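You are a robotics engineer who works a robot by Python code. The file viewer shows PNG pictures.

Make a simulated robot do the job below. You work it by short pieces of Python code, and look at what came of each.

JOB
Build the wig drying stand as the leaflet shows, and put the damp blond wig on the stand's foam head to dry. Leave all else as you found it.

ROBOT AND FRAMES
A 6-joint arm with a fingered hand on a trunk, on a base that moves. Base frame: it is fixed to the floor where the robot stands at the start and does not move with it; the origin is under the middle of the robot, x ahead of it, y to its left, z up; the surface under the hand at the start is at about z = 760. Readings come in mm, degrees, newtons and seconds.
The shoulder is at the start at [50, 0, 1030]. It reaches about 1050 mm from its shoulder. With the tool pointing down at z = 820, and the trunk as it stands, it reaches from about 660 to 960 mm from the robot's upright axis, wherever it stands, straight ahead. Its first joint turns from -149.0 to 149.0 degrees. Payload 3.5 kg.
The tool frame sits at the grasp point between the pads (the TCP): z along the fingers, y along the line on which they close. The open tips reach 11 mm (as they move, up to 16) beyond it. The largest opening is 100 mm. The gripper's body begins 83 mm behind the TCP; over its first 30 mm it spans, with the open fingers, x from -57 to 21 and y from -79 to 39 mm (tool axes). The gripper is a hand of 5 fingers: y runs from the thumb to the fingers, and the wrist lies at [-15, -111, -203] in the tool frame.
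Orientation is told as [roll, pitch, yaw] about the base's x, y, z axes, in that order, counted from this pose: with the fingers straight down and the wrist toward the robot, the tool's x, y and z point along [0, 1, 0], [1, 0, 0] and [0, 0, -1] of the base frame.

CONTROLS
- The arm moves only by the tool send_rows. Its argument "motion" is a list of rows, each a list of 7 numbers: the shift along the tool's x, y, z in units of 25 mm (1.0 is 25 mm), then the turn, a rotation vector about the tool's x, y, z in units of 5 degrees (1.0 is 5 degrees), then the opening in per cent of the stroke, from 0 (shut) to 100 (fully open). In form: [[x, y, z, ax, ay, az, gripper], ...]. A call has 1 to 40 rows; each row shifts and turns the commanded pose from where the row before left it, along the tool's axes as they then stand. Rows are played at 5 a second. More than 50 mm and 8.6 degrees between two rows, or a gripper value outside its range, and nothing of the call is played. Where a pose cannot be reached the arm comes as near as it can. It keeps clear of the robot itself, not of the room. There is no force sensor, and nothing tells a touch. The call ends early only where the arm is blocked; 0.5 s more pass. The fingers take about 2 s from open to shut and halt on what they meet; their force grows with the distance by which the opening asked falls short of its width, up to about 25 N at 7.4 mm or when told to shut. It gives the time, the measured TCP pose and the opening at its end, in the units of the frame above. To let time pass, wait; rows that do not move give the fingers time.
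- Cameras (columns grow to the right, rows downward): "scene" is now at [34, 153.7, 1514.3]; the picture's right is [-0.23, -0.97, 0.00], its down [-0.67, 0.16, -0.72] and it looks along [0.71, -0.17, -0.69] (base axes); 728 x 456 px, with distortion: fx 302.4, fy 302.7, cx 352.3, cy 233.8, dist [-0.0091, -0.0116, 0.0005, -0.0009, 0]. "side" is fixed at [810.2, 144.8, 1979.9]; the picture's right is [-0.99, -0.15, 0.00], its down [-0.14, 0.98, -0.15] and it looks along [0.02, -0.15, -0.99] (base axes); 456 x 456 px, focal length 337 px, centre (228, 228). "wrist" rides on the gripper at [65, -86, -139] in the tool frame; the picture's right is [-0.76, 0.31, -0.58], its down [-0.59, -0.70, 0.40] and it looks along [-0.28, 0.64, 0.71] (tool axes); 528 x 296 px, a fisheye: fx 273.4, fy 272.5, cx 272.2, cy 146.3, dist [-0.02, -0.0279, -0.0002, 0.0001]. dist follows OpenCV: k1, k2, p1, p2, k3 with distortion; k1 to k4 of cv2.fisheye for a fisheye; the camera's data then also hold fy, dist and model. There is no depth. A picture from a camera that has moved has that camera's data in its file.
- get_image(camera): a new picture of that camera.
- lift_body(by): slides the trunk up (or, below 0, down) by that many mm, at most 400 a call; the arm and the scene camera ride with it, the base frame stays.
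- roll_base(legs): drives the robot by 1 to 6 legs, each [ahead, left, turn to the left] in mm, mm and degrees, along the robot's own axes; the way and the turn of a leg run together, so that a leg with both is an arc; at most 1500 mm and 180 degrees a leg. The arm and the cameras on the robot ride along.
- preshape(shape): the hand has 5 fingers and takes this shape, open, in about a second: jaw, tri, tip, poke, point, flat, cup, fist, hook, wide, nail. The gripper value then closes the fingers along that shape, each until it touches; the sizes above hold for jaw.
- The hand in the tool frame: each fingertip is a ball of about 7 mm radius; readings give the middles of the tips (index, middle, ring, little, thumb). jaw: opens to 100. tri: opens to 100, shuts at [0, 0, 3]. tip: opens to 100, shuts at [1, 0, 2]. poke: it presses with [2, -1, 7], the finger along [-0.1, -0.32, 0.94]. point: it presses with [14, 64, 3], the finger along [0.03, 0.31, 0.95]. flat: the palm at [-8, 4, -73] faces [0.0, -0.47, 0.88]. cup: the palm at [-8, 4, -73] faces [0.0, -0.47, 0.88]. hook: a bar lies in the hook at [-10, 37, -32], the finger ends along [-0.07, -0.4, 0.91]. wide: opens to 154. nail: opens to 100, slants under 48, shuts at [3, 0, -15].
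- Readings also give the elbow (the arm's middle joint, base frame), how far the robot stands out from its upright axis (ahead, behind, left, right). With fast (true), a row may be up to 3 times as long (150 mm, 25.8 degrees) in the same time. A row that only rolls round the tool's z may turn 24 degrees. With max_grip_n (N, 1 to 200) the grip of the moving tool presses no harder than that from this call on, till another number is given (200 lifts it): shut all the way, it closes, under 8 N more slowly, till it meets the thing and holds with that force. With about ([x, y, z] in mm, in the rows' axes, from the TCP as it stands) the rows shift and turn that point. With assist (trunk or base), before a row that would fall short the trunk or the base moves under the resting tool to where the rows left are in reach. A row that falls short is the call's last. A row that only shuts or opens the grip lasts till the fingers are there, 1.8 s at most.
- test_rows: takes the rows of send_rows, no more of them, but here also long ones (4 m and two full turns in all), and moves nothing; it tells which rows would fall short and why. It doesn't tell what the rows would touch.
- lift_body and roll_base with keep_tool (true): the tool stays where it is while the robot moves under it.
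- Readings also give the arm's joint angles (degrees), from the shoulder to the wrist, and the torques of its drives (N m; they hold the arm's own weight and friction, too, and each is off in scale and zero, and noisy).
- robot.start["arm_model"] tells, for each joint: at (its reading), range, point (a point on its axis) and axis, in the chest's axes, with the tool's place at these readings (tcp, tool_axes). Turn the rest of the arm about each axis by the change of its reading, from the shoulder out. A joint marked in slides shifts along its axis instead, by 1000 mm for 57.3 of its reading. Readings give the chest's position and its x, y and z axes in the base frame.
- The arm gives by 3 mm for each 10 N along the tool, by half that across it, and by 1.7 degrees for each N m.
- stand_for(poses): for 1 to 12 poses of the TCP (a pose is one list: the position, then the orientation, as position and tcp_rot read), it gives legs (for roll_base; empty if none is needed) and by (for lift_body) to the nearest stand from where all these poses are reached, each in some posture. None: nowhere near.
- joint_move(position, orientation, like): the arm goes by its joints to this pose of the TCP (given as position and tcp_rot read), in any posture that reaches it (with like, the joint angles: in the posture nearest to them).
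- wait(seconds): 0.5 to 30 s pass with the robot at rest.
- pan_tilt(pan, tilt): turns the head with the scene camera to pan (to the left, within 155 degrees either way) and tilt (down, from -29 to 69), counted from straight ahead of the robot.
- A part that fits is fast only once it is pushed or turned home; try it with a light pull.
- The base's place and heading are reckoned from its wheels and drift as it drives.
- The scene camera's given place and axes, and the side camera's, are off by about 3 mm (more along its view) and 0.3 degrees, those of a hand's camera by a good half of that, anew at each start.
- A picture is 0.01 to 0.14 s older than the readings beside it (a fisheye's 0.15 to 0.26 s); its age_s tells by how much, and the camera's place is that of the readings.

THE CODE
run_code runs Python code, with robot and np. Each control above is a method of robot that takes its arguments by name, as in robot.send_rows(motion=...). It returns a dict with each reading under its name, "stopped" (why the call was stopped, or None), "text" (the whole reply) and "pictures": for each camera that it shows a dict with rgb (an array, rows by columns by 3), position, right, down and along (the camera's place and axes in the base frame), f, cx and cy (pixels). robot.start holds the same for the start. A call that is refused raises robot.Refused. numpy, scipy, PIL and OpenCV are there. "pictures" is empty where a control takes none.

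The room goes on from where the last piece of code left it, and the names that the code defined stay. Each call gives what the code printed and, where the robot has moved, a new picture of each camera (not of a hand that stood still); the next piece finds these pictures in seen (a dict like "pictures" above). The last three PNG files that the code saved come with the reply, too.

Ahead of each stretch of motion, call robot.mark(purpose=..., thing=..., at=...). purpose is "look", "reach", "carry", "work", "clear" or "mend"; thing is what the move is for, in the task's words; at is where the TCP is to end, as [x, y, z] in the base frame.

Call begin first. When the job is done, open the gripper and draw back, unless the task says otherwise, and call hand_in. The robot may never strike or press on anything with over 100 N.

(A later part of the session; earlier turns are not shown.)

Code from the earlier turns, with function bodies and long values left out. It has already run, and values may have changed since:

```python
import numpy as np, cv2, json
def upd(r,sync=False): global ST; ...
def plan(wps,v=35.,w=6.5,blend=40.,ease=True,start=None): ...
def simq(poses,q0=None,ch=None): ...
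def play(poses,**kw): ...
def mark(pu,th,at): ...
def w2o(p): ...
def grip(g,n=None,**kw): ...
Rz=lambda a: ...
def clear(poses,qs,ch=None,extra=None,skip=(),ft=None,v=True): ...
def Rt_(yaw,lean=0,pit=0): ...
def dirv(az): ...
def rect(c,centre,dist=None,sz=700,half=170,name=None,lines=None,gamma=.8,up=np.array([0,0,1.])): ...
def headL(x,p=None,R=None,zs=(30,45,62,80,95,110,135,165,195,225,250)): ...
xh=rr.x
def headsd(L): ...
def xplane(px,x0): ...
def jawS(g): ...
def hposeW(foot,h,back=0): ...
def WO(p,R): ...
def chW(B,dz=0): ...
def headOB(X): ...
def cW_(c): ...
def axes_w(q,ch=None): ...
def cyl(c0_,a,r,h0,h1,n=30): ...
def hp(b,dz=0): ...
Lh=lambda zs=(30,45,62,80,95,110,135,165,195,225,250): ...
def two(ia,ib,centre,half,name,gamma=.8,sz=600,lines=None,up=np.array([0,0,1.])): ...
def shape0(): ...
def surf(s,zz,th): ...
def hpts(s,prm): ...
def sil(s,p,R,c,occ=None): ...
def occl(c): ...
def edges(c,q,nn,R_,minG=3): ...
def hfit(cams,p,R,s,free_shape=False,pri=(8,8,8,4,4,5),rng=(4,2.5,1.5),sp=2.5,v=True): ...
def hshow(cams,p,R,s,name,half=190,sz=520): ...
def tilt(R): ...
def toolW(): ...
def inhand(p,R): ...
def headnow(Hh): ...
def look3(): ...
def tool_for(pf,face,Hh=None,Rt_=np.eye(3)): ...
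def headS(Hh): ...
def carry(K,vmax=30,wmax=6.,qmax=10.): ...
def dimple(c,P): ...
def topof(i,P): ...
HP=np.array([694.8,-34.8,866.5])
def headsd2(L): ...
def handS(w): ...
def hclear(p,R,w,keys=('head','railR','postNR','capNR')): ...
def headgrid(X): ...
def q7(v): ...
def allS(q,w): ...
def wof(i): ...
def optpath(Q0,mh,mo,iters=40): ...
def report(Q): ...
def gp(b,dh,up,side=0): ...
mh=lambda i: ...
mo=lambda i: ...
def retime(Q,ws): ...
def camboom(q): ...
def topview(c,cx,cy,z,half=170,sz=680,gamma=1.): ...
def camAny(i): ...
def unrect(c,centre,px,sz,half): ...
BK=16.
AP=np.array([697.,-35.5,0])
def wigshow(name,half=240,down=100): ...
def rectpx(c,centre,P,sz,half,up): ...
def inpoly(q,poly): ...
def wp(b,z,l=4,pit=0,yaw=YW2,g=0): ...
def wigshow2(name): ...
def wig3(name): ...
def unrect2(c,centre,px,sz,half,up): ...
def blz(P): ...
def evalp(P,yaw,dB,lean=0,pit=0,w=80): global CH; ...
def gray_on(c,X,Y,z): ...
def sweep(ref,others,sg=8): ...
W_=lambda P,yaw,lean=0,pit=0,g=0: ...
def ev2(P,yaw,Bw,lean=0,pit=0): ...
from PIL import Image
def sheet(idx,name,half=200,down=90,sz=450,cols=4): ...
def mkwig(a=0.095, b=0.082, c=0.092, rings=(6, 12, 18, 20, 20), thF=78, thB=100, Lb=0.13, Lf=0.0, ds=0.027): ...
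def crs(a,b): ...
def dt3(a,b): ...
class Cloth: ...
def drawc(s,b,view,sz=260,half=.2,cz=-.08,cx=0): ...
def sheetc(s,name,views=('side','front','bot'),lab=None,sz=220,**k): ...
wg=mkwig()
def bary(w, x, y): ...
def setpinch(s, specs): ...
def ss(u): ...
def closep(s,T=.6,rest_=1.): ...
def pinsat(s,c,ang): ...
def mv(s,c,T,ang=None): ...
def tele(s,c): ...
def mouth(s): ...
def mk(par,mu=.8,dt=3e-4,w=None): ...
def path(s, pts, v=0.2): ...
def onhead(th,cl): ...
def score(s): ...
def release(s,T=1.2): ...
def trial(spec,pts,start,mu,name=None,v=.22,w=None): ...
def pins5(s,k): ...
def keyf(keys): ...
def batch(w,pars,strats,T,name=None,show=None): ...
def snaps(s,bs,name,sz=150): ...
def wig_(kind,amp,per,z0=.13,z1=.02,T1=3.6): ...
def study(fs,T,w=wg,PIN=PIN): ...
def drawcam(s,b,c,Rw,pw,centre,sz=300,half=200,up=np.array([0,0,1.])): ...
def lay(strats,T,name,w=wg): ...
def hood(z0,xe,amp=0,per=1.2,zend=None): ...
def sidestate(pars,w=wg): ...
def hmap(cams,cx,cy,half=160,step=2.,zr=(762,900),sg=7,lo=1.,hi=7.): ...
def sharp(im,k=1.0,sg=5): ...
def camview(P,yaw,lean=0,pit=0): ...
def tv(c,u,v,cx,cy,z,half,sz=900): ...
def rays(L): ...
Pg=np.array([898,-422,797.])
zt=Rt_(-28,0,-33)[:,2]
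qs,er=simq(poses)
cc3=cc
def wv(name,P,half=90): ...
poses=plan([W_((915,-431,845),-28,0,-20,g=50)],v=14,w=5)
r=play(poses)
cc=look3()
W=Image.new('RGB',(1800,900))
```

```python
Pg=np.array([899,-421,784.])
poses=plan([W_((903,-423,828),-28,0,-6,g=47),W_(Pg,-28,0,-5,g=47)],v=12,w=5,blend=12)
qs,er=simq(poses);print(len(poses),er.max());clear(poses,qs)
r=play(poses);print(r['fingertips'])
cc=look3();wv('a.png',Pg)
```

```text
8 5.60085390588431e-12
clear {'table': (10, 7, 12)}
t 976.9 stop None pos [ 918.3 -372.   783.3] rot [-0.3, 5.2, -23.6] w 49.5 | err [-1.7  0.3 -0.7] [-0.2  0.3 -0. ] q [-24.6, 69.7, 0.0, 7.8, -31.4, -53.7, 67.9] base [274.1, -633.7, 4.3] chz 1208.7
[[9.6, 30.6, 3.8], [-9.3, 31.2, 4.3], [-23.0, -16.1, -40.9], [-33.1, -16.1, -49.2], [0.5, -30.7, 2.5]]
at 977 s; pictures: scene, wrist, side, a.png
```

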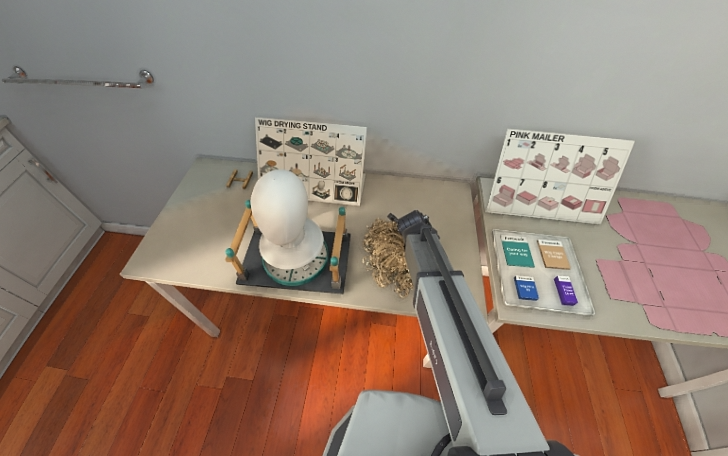

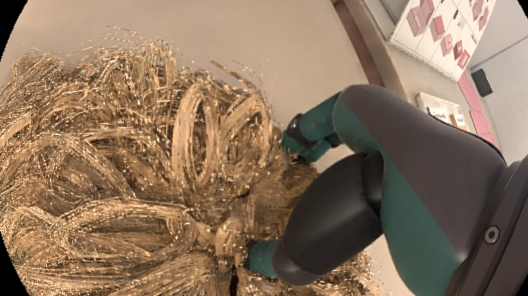

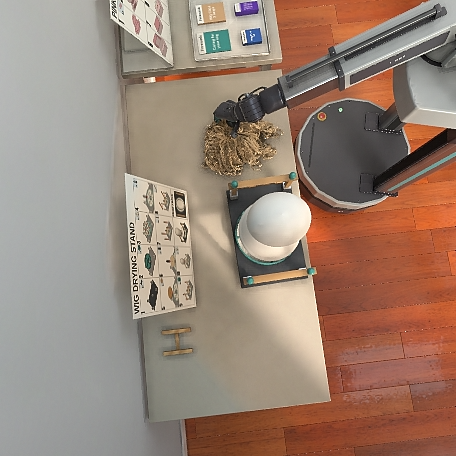

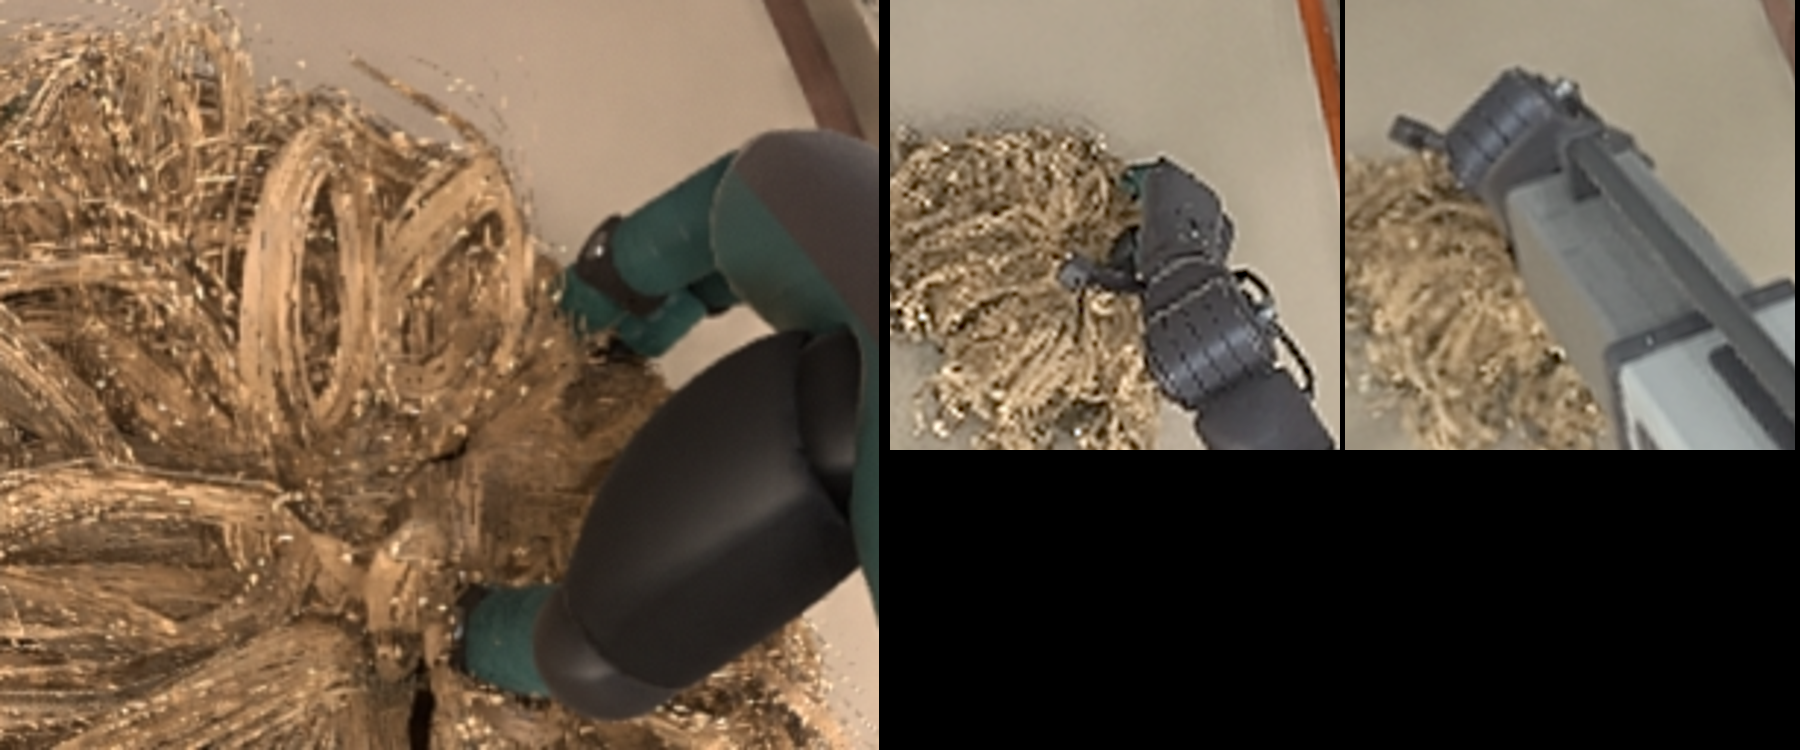

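```python
r=grip(0,14);r=robot.wait(seconds=1.5);upd(r);print(r['gripper_width'],r['fingertips'])
cc=look3();wv('a.png',Pg)
```

```text
t 978.2 stop None pos [ 918.4 -371.2  783.9] rot [-0.3, 5.2, -23.6] w 21.5 | err [-1.6  1.1 -0.1] [-0.2  0.3 -0. ] q [-24.6, 69.7, 0.0, 7.8, -31.4, -53.7, 67.9] base [274.1, -633.7, 4.3] chz 1208.7
tips [[9.1, 14.8, 3.8], [-9.0, 14.6, 4.3], [-23.0, -16.1, -40.9], [-33.1, -16.1, -49.2], [0.1, -22.4, 3.3]]
0.0 [[8.3, 3.3, 1.0], [-8.3, 2.3, 5.4], [-22.4, -17.8, -43.5], [-32.8, -15.4, -51.2], [-0.2, -17.0, 4.2]]
at 980 s; pictures: scene, wrist, side, a.png
```

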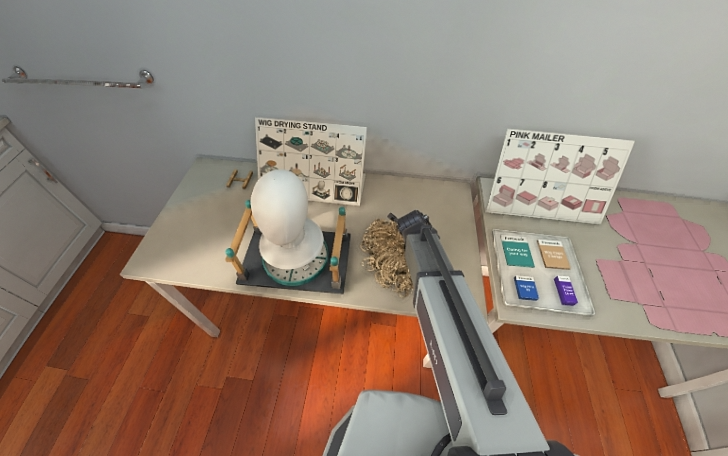

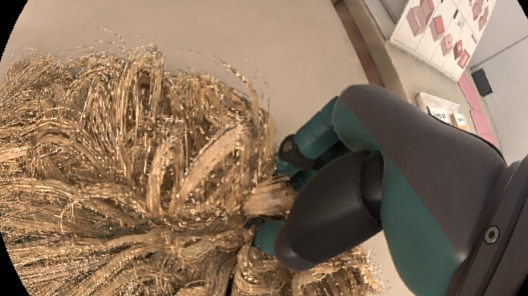

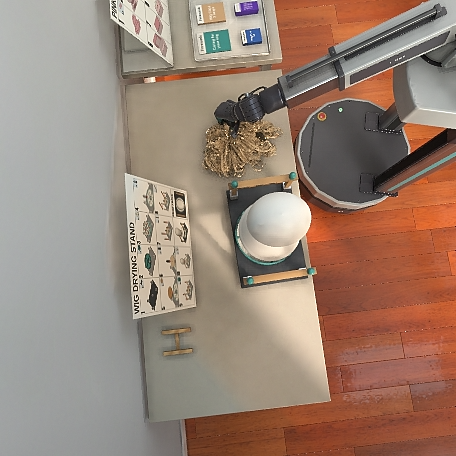

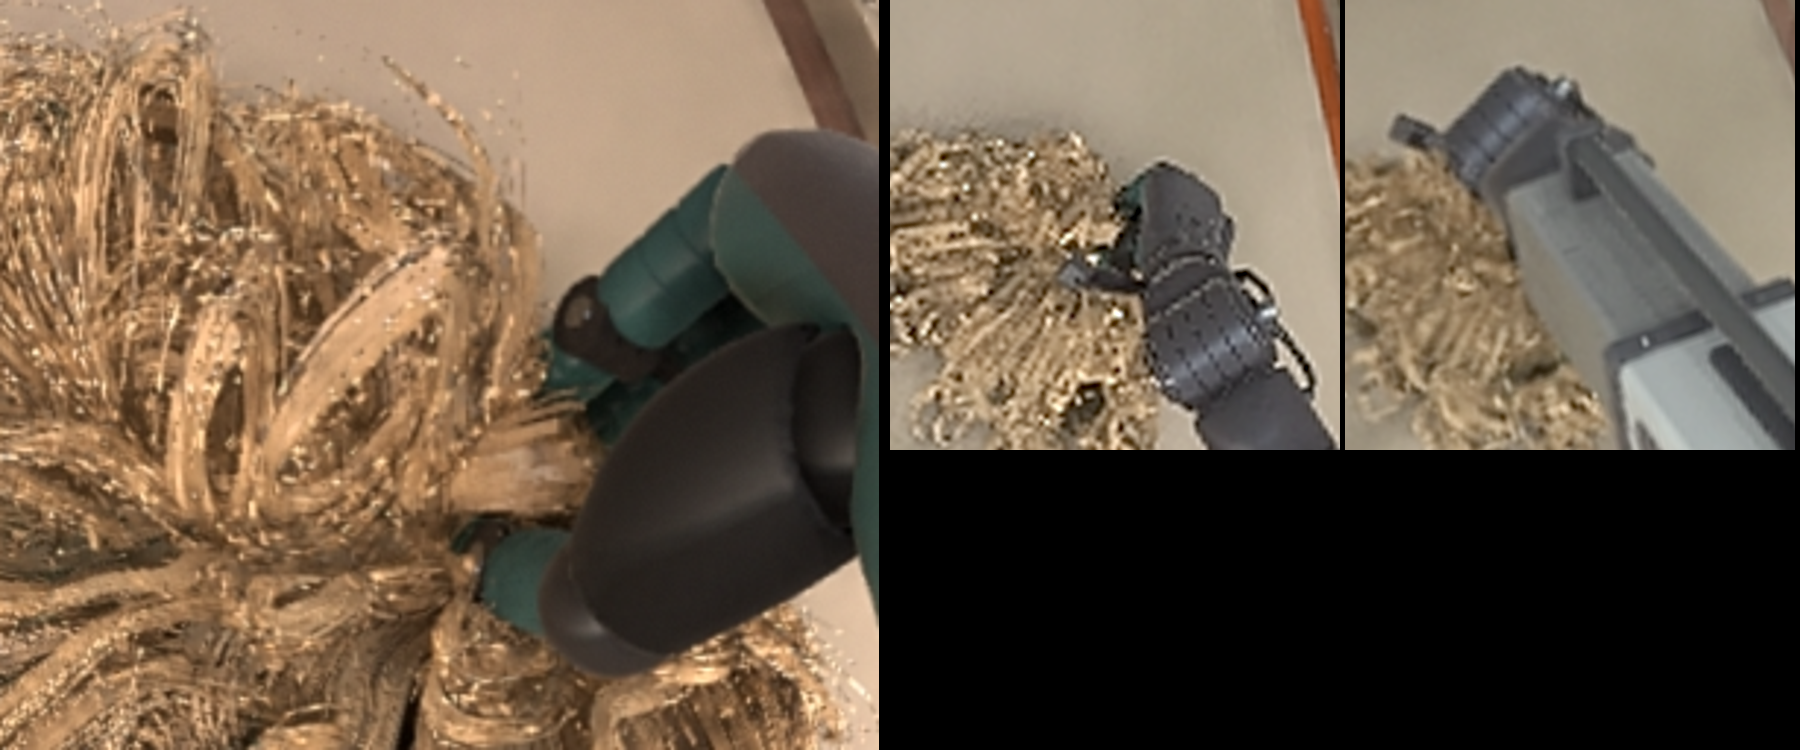

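```python
mark('carry','wig',w2o(np.array([880,-390,1090.])))
poses=plan([W_((893,-415,830),-28,0,-3),W_((880,-395,950),-15,0,0),W_((890,-380,1090),20,0,0)],v=20,w=5,blend=30)
qs,er=simq(poses);print(len(poses),er.max());clear(poses,qs)
r=play(poses);print(r['fingertips'])
cc=look3();wigshow('a.png',half=220,down=120)
```

```text
18 5.549906494718799e-12
clear {'table': (20, 0, 12)}
t 984.2 stop None pos [ 905.6 -332.  1090.2] rot [0.2, -0.1, 24.4] w 0.0 | err [-2.3  0.2  0.2] [ 0.2 -0.  -0. ] q [-21.3, 98.8, 0.0, 3.9, -0.7, -61.7, 1.6] base [274.1, -633.7, 4.3] chz 1208.7
[[9.7, 1.8, 1.1], [-8.3, 2.3, 5.4], [-21.7, -19.9, -54.7], [-32.7, -17.2, -62.8], [2.5, -15.3, 4.2]]
at 984 s; pictures: scene, wrist, side, a.png
```

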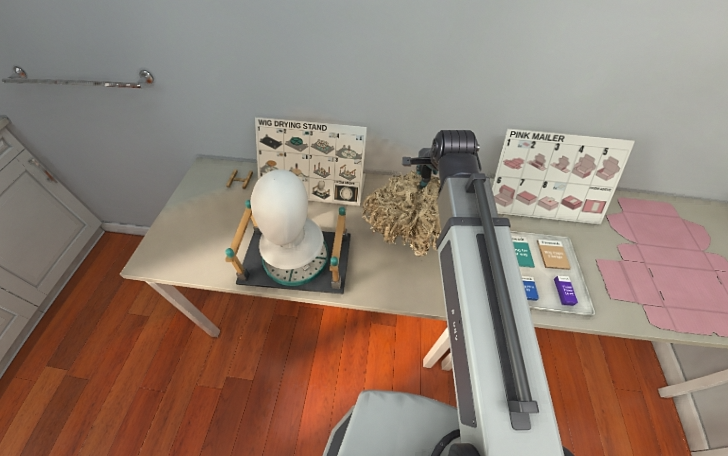

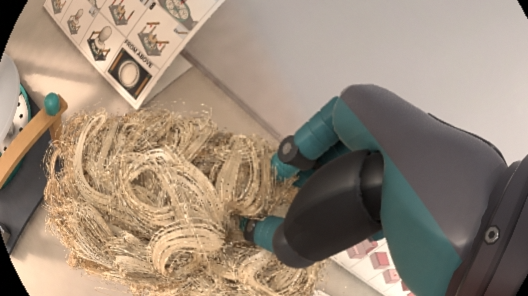

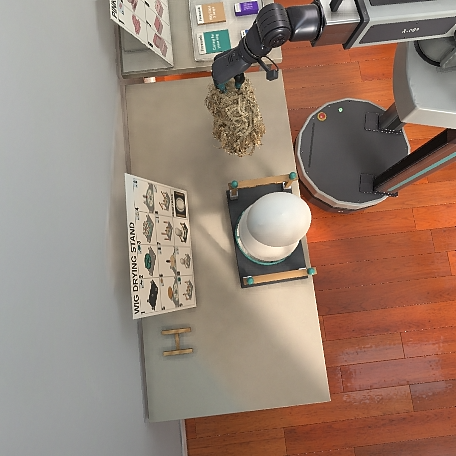

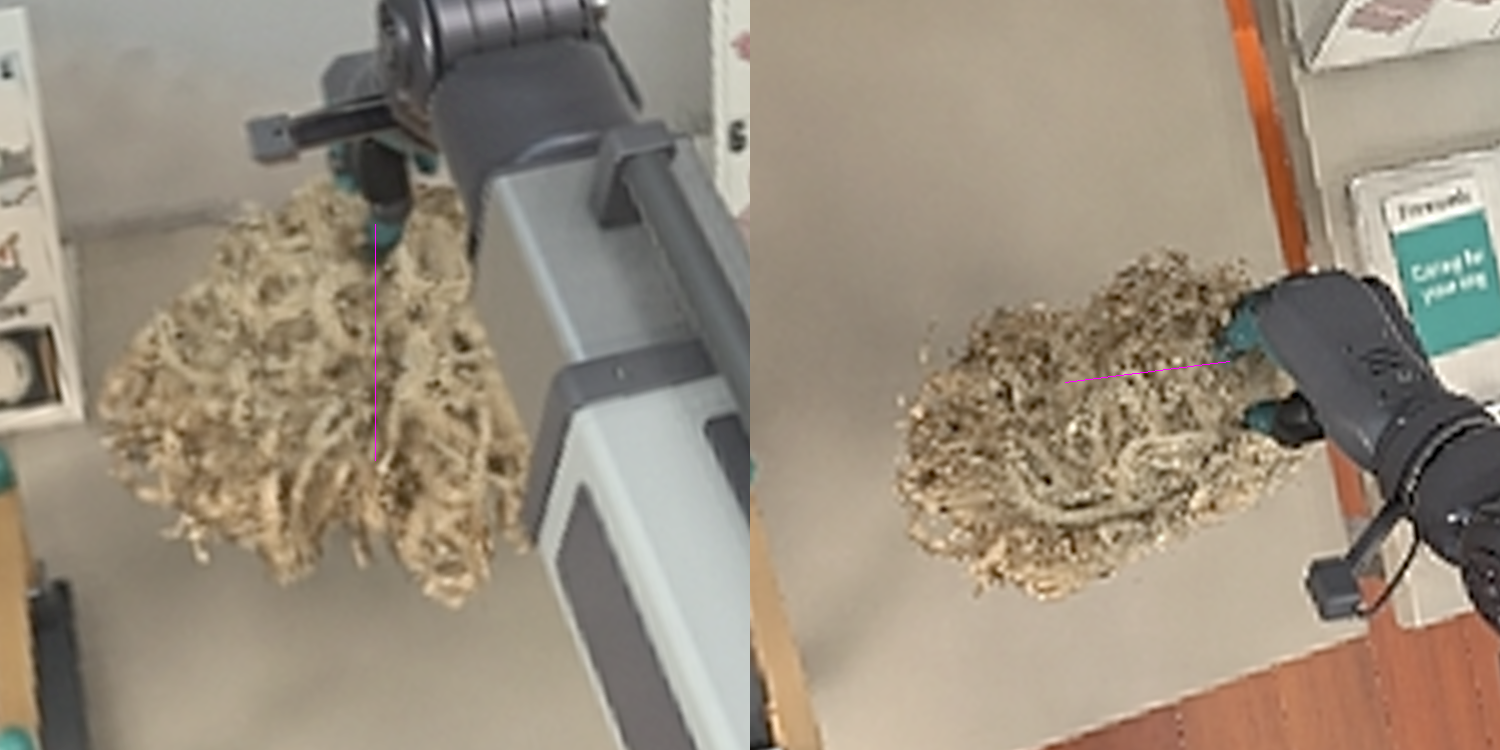

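```python
sp_=[(-.025,0,90,.02),(-.025,0,90,.028),(-.04,0,90,.024)]
combos=[(p,D) for p in sp_ for D in (2e-4,8e-4)]
s=Cloth(wg,[c[1] for c in combos],[.8]*len(combos),ke=700,dt=3e-4);setpinch(s,[c[0] for c in combos]);closep(s,.6,1.2)
pw=toolW()[0];cen=pw+[0,30,-120]
W=Image.new('RGB',(260*7,520))
for k in (0,1):
    up=np.array([1.,0,0]) if k else np.array([0,0,1.])
    W.paste(rect(cc[k],cen,sz=260,half=190,up=up),(0,260*k))
    for b in range(6):W.paste(drawcam(s,b,cc[k],Rz(112),pw,cen,sz=260,half=190,up=up),(260*(b+1),260*k))
W.save('a.png');print(mouth(s))
```

```text
[[218, 54], [222, 84], [226, 63], [226, 69], [234, 60], [231, 76]]
at 984 s; pictures: a.png
```

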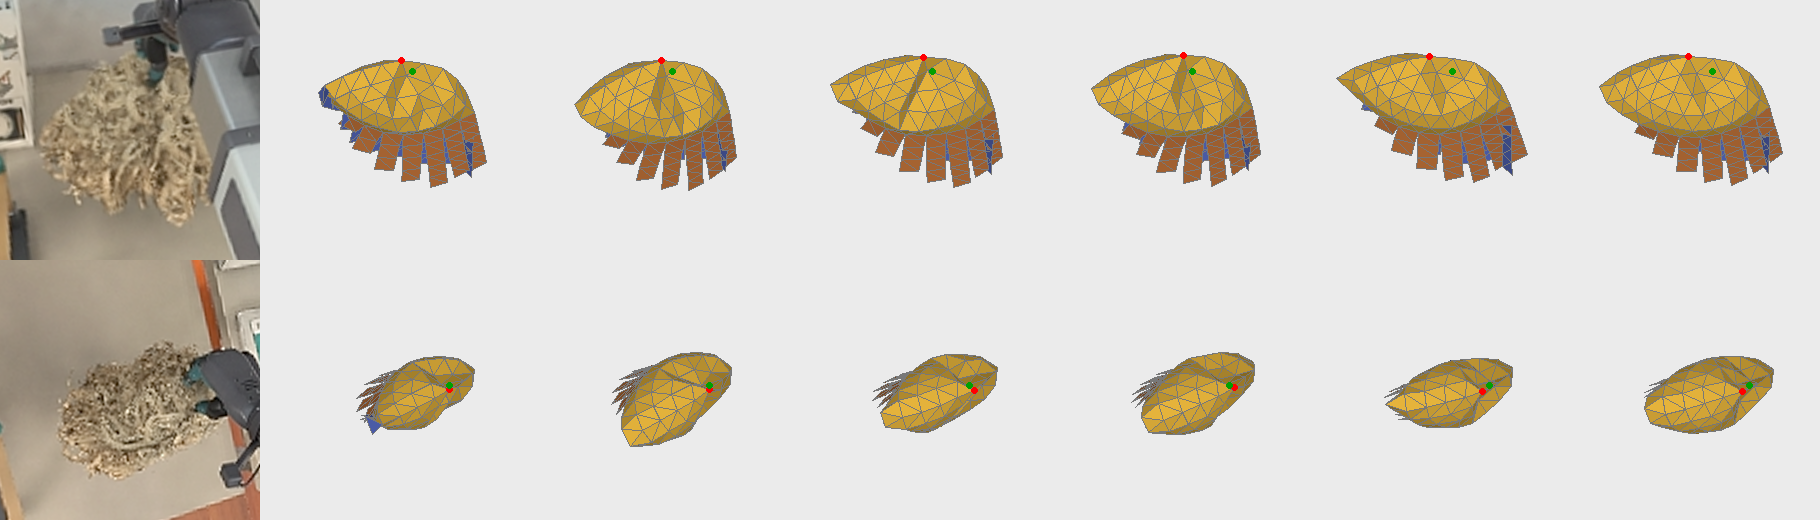

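```python
def unr(c,centre,u,v,sz,half,up):
    o=np.array(c['position']);a=centre-o;a=a/np.linalg.norm(a);r_=np.cross(a,up);r_/=np.linalg.norm(r_);dn=np.cross(a,r_)
    return centre+(u/(sz-1)*2-1)*half*r_+(v/(sz-1)*2-1)*half*dn
pw=toolW()[0];cen=pw-[0,0,120];UZ=np.array([0,0,1.]);UX=np.array([1.,0,0])
def epi(u,v):
    P=unr(cc[0],cen,u,v,750,220,UZ);o=cc[0]['position'];return [o+(P-o)*(z-o[2])/(P[2]-o[2]) for z in pw[2]-np.arange(0,351,50)]
L=[np.array(epi(*q)) for q in [(100,410),(195,555),(290,585),(445,605),(525,545)]]
cross=[np.array([p+[4,0,0],p-[4,0,0]]) for l in L for p in l]
W=Image.new('RGB',(1800,900));W.paste(rect(cc[1],cen,sz=900,half=220,up=UX,lines=L+cross),(0,0))
W.paste(rect(cc[2],pw+[-20,50,-80],sz=900,half=190,up=UX,lines=L+cross),(900,0));W.save('a.png')
for l in L:print(np.round((l-pw)@Rz(110))[2:].astype(int).tolist())
```

```text
[[160, 3, -100], [159, -42, -150], [159, -86, -200], [158, -130, -250], [158, -174, -300], [157, -219, -350]]
[[128, 114, -100], [125, 78, -150], [122, 42, -200], [119, 6, -250], [116, -31, -300], [113, -67, -350]]
[[84, 145, -100], [78, 111, -150], [72, 78, -200], [66, 44, -250], [60, 10, -300], [54, -24, -350]]
[[11, 178, -100], [0, 146, -150], [-11, 115, -200], [-22, 83, -250], [-34, 52, -300], [-45, 20, -350]]
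[[-40, 153, -100], [-55, 120, -150], [-70, 86, -200], [-85, 53, -250], [-100, 20, -300], [-115, -14, -350]]
at 984 s; pictures: a.png
```

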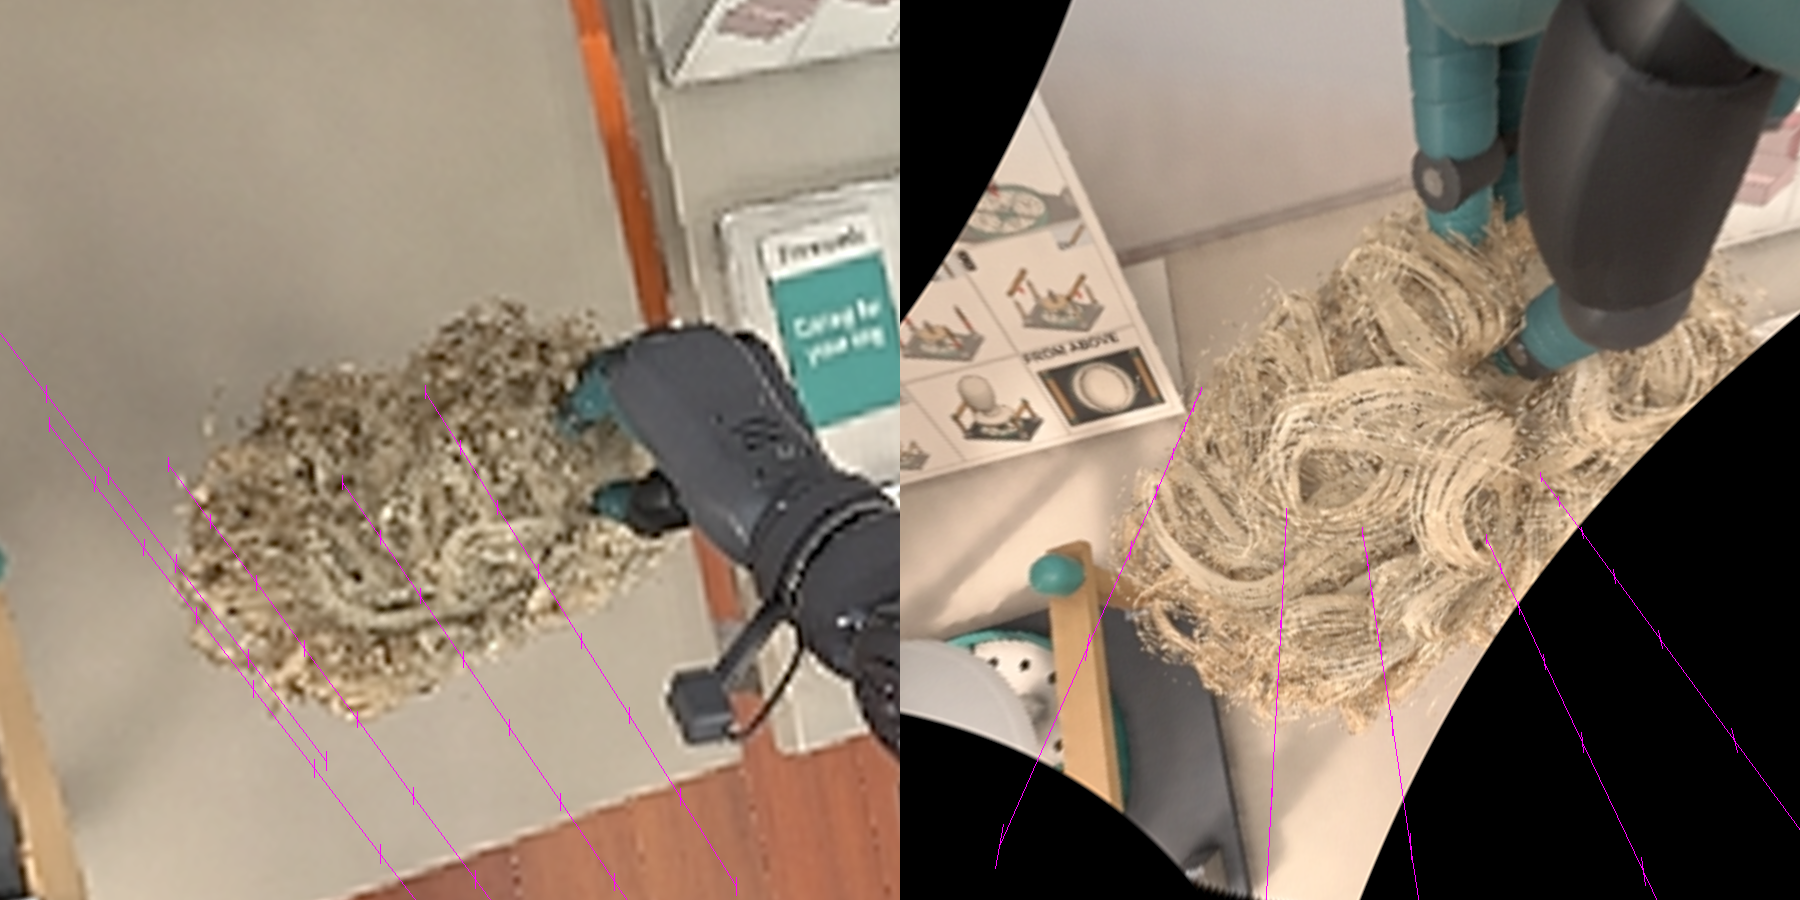

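```python
print(AP,BK)
def hp_(b,z,l=0):return AP+dirv(BK)*b+dirv(BK+90)*l+[0,0,z]
for b,z in [(170,195),(0,175),(-30,100),(-10,10)]:
    for y,le,pi_ in [(100,0,0),(100,-6,0),(92,0,0),(100,0,10),(100,0,-10),(106,0,0)]:
        print(b,z,y,le,pi_,evalp(hp_(b,z),y,(0,0),le,pi_))
```

```text
[697.  -35.5   0. ] 16.0
170 195 100 0 0 ([-41, 45, 0, 38, 56, -38, -102], -192, 130, {})
170 195 100 -6 0 ([-42, 44, 0, 38, 59, -33, -108], -185, 136, {})
170 195 92 0 0 ([-42, 45, 0, 38, 58, -33, -97], -187, 134, {})
170 195 100 0 10 ([-39, 44, 0, 38, 72, -42, -116], -195, 130, {})
170 195 100 0 -10 ([-44, 46, 0, 38, 39, -37, -86], -194, 129, {})
170 195 106 0 0 ([-41, 45, 0, 39, 54, -42, -106], -197, 127, {})
0 175 100 0 0 ([-48, 39, 0, 33, 66, -31, -109], -144, 138, {})
0 175 100 -6 0 ([-49, 38, 0, 33, 72, -26, -116], -138, 143, {})
0 175 92 0 0 ([-48, 38, 0, 33, 70, -26, -105], -139, 141, {})
0 175 100 0 10 ([-45, 37, 0, 34, 83, -37, -125], -147, 138, {})
0 175 100 0 -10 ([-50, 40, 0, 34, 45, -30, -87], -145, 136, {})
0 175 106 0 0 ([-47, 39, 0, 34, 63, -35, -111], -148, 135, {})
-30 100 100 0 0 ([-49, 35, 0, 36, 72, -29, -114], -170, 140, {})
-30 100 100 -6 0 ([-50, 34, 0, 35, 79, -24, -124], -164, 146, {})
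-30 100 92 0 0 ([-50, 35, 0, 36, 78, -24, -113], -165, 144, {})
-30 100 100 0 10 ([-47, 34, 0, 36, 89, -36, -131], -173, 140, {})
-30 100 100 0 -10 ([-52, 37, 0, 36, 49, -26, -91], -170, 139, {})
-30 100 106 0 0 ([-49, 36, 0, 36, 68, -33, -116], -173, 138, {})
-10 10 100 0 0 ([-48, 33, 0, 41, 75, -29, -118], -218, 141, {})
-10 10 100 -6 0 ([-49, 33, 0, 40, 83, -25, -128], -212, 147, {})
-10 10 92 0 0 ([-49, 33, 0, 40, 81, -25, -117], -214, 145, {})
-10 10 100 0 10 ([-46, 32, 0, 41, 90, -36, -134], -222, 141, {})
-10 10 100 0 -10 ([-51, 35, 0, 41, 53, -26, -96], -217, 141, {})
-10 10 106 0 0 ([-48, 34, 0, 41, 71, -33, -119], -221, 139, {})
at 984 s; pictures: none, as the robot has not moved
```

```python
def hp_(b,z,l=0):return AP+dirv(BK)*b+dirv(BK+90)*l+[0,0,1142+z]
for b,z in [(170,195),(0,175),(-30,100),(-10,10)]:
    for y,le,pi_ in [(100,0,0),(100,-6,0),(92,0,0),(100,0,10),(100,0,-10),(106,0,0)]:
        print(b,z,y,le,pi_,evalp(hp_(b,z),y,(0,0),le,pi_))
```

```text
170 195 100 0 0 ([-41, 112, 0, 23, 31, -91, -52], -37, 74, {})
170 195 100 -6 0 ([-42, 113, 0, 22, 28, -87, -55], -28, 77, {})
170 195 92 0 0 ([-42, 113, 0, 22, 28, -87, -45], -30, 82, {})
170 195 100 0 10 ([-39, 111, 0, 21, 40, -85, -55], -24, 79, {})
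170 195 100 0 -10 ([-43, 113, 0, 24, 22, -96, -51], -51, 68, {})
170 195 106 0 0 ([-41, 112, 0, 23, 33, -94, -57], -43, 67, {})
0 175 100 0 0 ([-48, 115, 0, 14, 28, -90, -46], 23, 79, {})
0 175 100 -6 0 ([-49, 116, 0, 14, 25, -87, -48], 22, 81, {})
0 175 92 0 0 ([-48, 116, 0, 14, 25, -87, -39], 22, 87, {})
0 175 100 0 10 ([-45, 114, 0, 13, 37, -84, -49], 24, 84, {})
0 175 100 0 -10 ([-50, 116, 0, 16, 20, -97, -44], 18, 73, {})
0 175 106 0 0 ([-47, 115, 0, 15, 31, -93, -51], 22, 72, {})
-30 100 100 0 0 ([-49, 110, 0, 11, 28, -86, -47], 28, 83, {})
-30 100 100 -6 0 ([-50, 111, 0, 11, 24, -82, -49], 27, 86, {})
-30 100 92 0 0 ([-50, 111, 0, 11, 24, -82, -39], 27, 91, {})
-30 100 100 0 10 ([-47, 109, 0, 10, 37, -79, -51], 29, 88, {})
-30 100 100 0 -10 ([-51, 111, 0, 13, 20, -92, -44], 23, 78, {})
-30 100 106 0 0 ([-48, 110, 0, 12, 30, -88, -52], 27, 77, {})
-10 10 100 0 0 ([-48, 103, 0, 11, 29, -79, -51], 35, 87, {'head': (11, 'm1')})
-10 10 100 -6 0 ([-49, 103, 0, 10, 25, -75, -53], 35, 91, {'head': (12, 'm1')})
-10 10 92 0 0 ([-49, 103, 0, 10, 25, -75, -43], 35, 96, {'head': (11, 'm1')})
-10 10 100 0 10 ([-46, 101, 0, 9, 38, -73, -56], 37, 92, {'head': (7, 't1')})
-10 10 100 0 -10 ([-50, 103, 0, 12, 20, -85, -48], 30, 83, {'head': (4, 'm1')})
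-10 10 106 0 0 ([-48, 102, 0, 11, 31, -82, -57], 33, 81, {'head': (12, 'm1')})
at 984 s; pictures: none, as the robot has not moved
```

```python
wg3=mkwig(Lb=.15,Lf=.03)
def app(z0,amp,xe=0.,x0=-.15,per=1.2,T1=2.4,z1=None):
    z1=z0 if z1 is None else z1
    base=keyf([(0,x0,0,z0),(1.1,0,0,z1),(1.1+T1,xe,0,.015),(1.4+T1,xe,0,.004)])
    def f(t):
        k=base(t);u=np.clip((t-1.1)/T1,0,1);env=np.clip(u/.08,0,1)*np.clip((1-u)/.15,0,1);k[0]+=amp*env*np.sin(2*np.pi*(t-1.1)/per);return k
    return f
pars=[(D,700,mu) for D in (2.5e-4,8e-4) for mu in (.4,.9)]
PINs=[(-.02,0,90,.018),(-.025,.004,90,.025)]
s=study({'z200':app(.2,0),'z200fb':app(.2,.035),'z200>140':app(.2,0,x0=-.2,z1=.13),'z280':app(.28,0),'z150fb':app(.16,.035,x0=-.2)},3.9,PIN=PINs,w=wg3);snaps(s,list(range(0,8))+list(range(12,16)),'a.png')
```

```text
z200 0                       [100  61 100 100]  mean 90  pole x [10  9 10 14]
z200 1                       [64 19  0 48]  mean 32  pole x [ 19 -17  75  17]
z200fb 0                     [100 100 100 100]  mean 100  pole x [10  7  9 14]
z200fb 1                     [ 0  0  0 20]  mean 5  pole x [-111    1   63   15]
z200>140 0                   [100  39 100 100]  mean 84  pole x [10 10 10 15]
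z200>140 1                   [ 0  0 77  8]  mean 21  pole x [-115 -202    5   -4]
z280 0                       [100  69 100 100]  mean 92  pole x [11 14 10 14]
z280 1                       [44 11  0 10]  mean 16  pole x [-18 -16  23  24]
z150fb 0                     [100 100 100 100]  mean 100  pole x [10 14  9 14]
z150fb 1                     [ 0 29 85  0]  mean 28  pole x [-163   -6   11   11]
61.383166551589966
at 984 s; pictures: a.png
```

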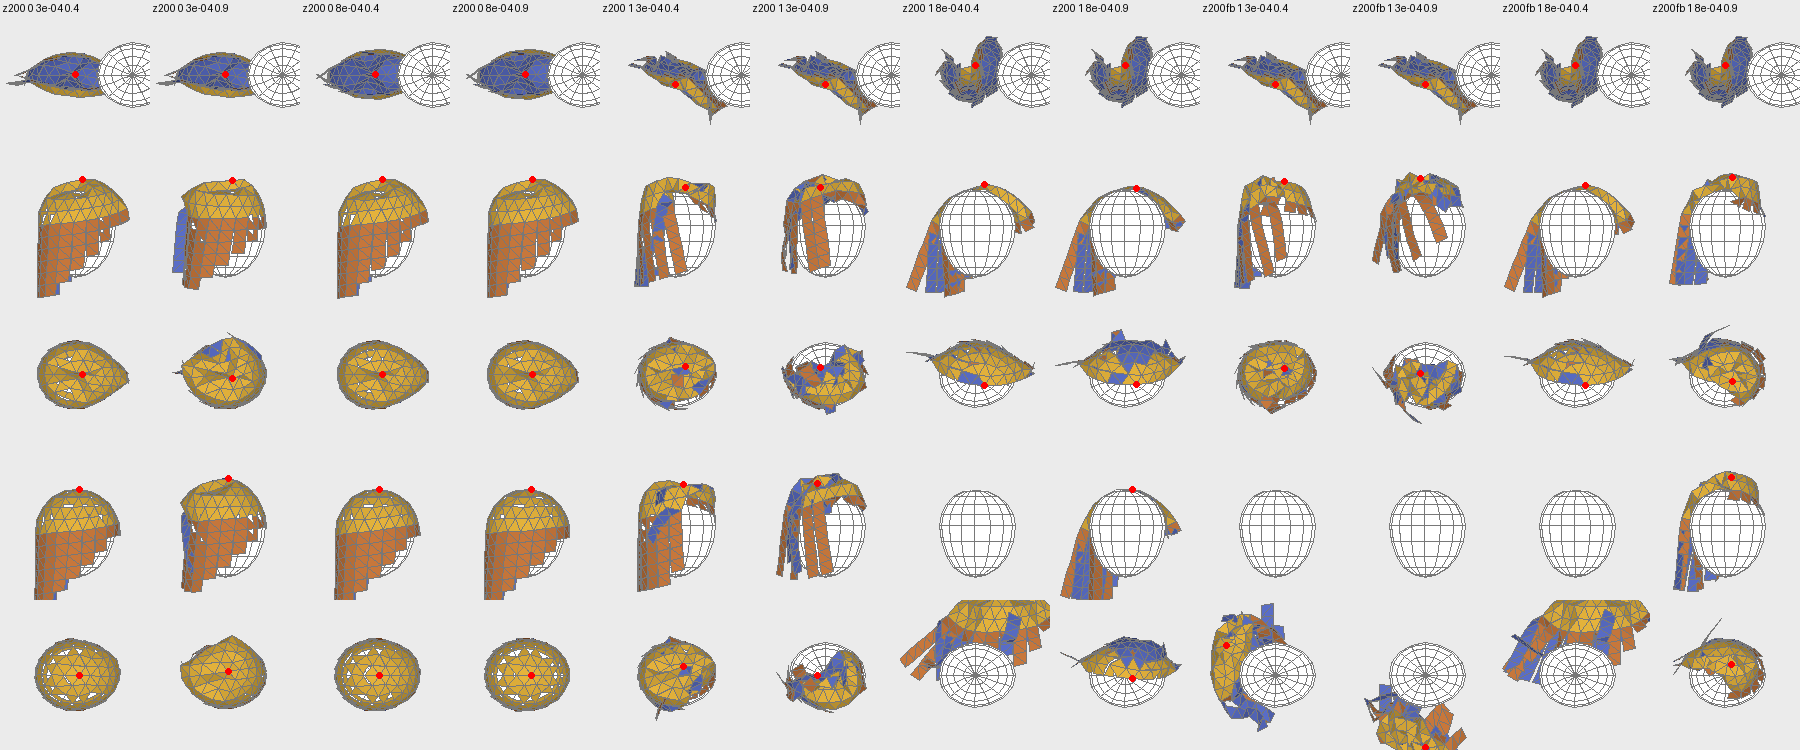

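```python
for P,y,pi_ in [(hp_(0,280),100,0),(hp_(0,280),100,8),(hp_(40,260),100,5),(hp_(40,260,-100),100,5),(hp_(40,260,-230),90,5),(hp_(40,200,-260),90,5),(hp_(40,200,-260),80,5),(hp_(60,150,-300),70,0)]:
    print(np.round(P),y,pi_,evalp(P,y,(0,0),0,pi_))
print(cc[2]['st']['fingertips'],cc[2]['st']['time_s'])
```

```text
[ 697.  -36. 1422.] 100 0 ([-48, 122, 0, 17, 29, -97, -42], 16, 75, {})
[ 697.  -36. 1422.] 100 8 ([-46, 122, 0, 16, 35, -91, -44], 16, 79, {})
[ 735.  -24. 1402.] 100 5 ([-45, 119, 0, 18, 33, -92, -46], 14, 77, {})
[ 763. -121. 1402.] 100 5 ([-37, 121, 0, 16, 37, -97, -50], 17, 68, {})
[ 799. -246. 1402.] 90 5 ([-26, 123, 0, 13, 38, -99, -50], 15, 66, {})
[ 807. -274. 1342.] 90 5 ([-23, 119, 0, 11, 38, -98, -54], 17, 64, {})
[ 807. -274. 1342.] 80 5 ([-24, 120, 0, 10, 34, -93, -46], 18, 76, {})
[ 837. -307. 1292.] 70 0 ([-22, 117, 0, 9, 27, -90, -42], 21, 82, {})
[[9.7, 1.8, 1.1], [-8.3, 2.3, 5.4], [-21.7, -19.9, -54.7], [-32.7, -17.2, -62.8], [2.5, -15.3, 4.2]] 984.2
at 984 s; pictures: none, as the robot has not moved
```

```python
mark('carry','wig onto the foam head',w2o(hp_(0,10)))
poses=plan([W_((835,-290,1310),75,0,2)],v=22,w=5)
qs,er=simq(poses);print(len(poses),er.max(),min(camboom(q) for q in qs));clear(poses,qs)
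r=play(poses);print(r['fingertips'])
cc=look3();wigshow('a.png',half=220,down=120)
```

```text
13 5.023842092206662e-13 79
clear {}
t 987.7 stop None pos [ 845.4 -247.8 1313.2] rot [0.2, -1.9, 79.4] w 0.0 | err [-0.7 -1.1  3.2] [-0.1  0.2 -0. ] q [-22.4, 117.7, 0.0, 9.9, 30.0, -91.4, -44.5] base [274.1, -633.7, 4.3] chz 1208.7
[[9.7, 1.8, 1.1], [-7.7, -0.3, 4.0], [-21.7, -19.9, -54.7], [-32.7, -17.2, -62.8], [3.6, -17.4, 3.4]]
at 988 s; pictures: scene, wrist, side, a.png
```

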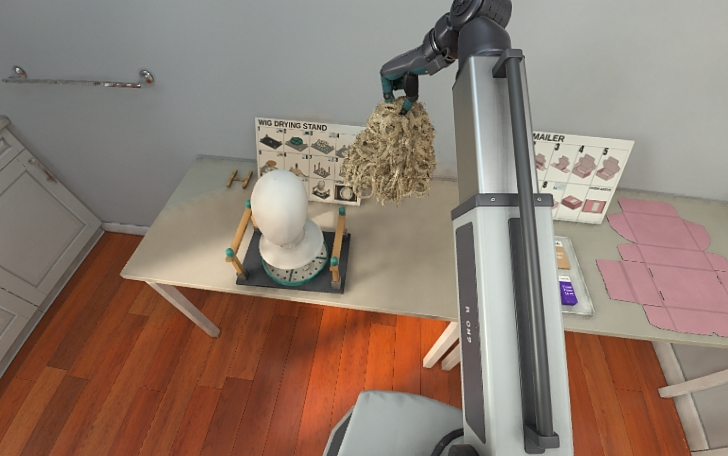

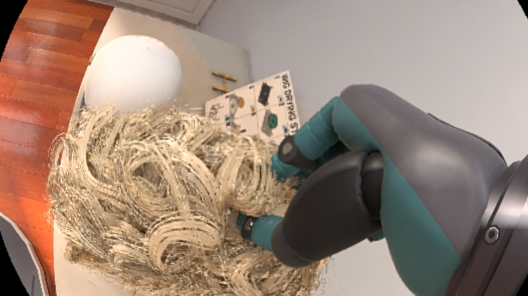

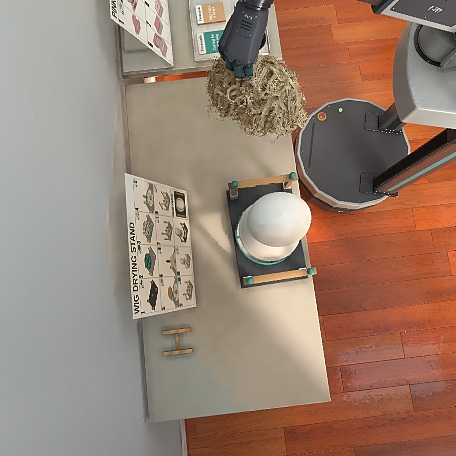

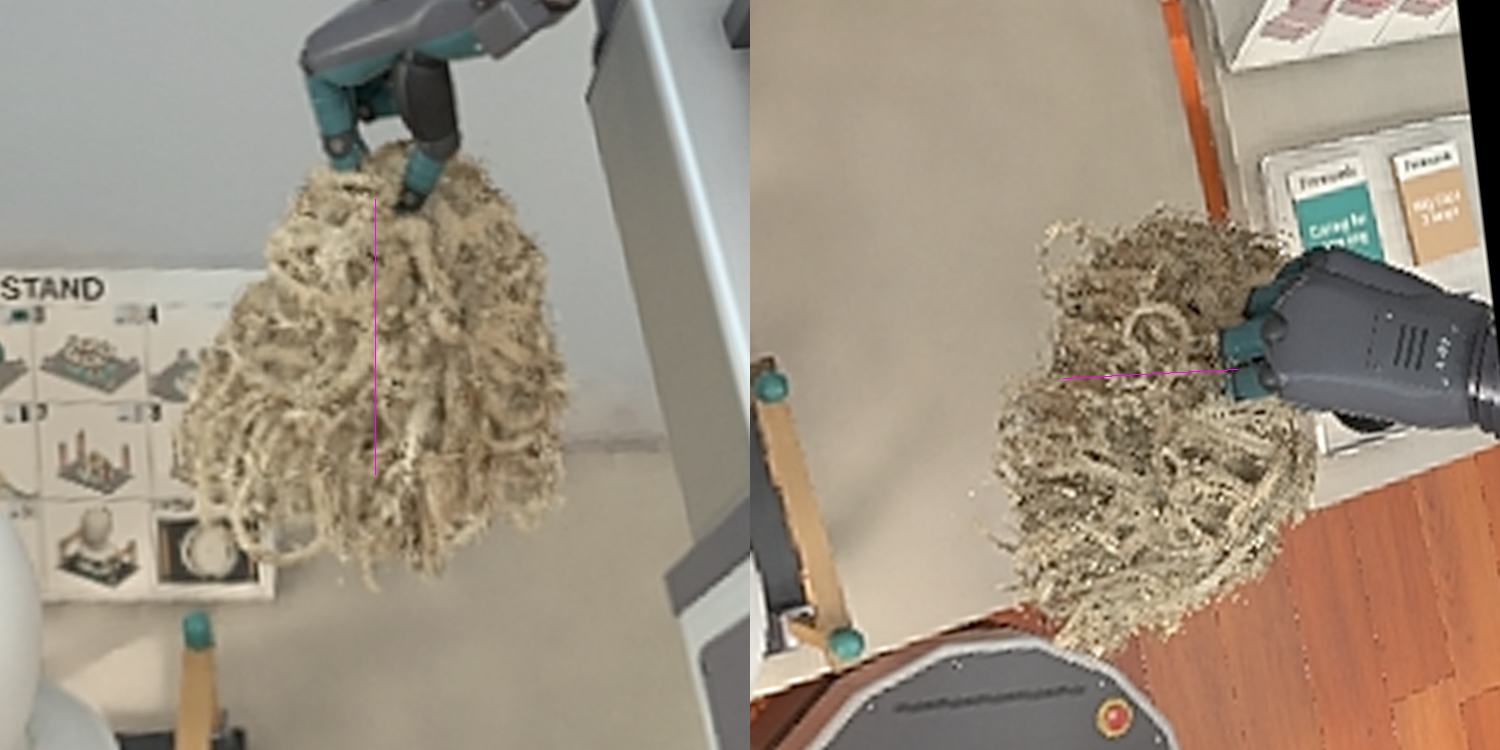

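```python
ccB=cc;pB=toolW()
poses=plan([W_(hp_(45,255,-120),90,0,6),W_(hp_(20,255,15),100,0,5)],v=20,w=5,blend=50)
qs,er=simq(poses);print(len(poses),er.max(),min(camboom(q) for q in qs));clear(poses,qs)
r=play(poses);print(r['fingertips'])
cc=look3()
def wig4(name,zc=None):
    pt=toolW()[0];zc=zc or (pt[2]+1080)/2;Lh2=headL(xh,HP,Rz(196),zs=(195,250,270))[:3];W=Image.new('RGB',(1800,700))
    W.paste(rect(cc[0],np.r_[AP[:2],zc],sz=700,half=210,gamma=1.0),(0,0))
    W.paste(rect(cc[1],np.r_[AP[:2],zc],sz=700,half=190,gamma=1.0,up=dirv(16),lines=Lh2+[np.array([pt,pt-[0,0,200]])]),(700,0))
    W.paste(rect(cc[2],np.r_[AP[:2],zc],sz=400,half=170,gamma=1.0,up=dirv(16),lines=Lh2),(1400,0));W.save(name)
wig4('a.png')
```

```text
18 3.268183825430288e-11 78
clear {}
t 995.6 stop None pos [ 702.9   17.  1399.1] rot [0.0, -5.1, 104.4] w 0.0 | err [ 0.5 -0.5  2.1] [ 0.1  0.  -0. ] q [-46.3, 119.5, 0.0, 17.0, 32.8, -91.1, -44.4] base [274.1, -633.7, 4.3] chz 1209.1
[[9.7, 1.8, 1.1], [-8.5, -1.5, 4.0], [-21.7, -19.9, -54.7], [-32.7, -17.2, -62.8], [4.5, -17.4, 4.1]]
at 996 s; pictures: scene, wrist, side, a.png
```

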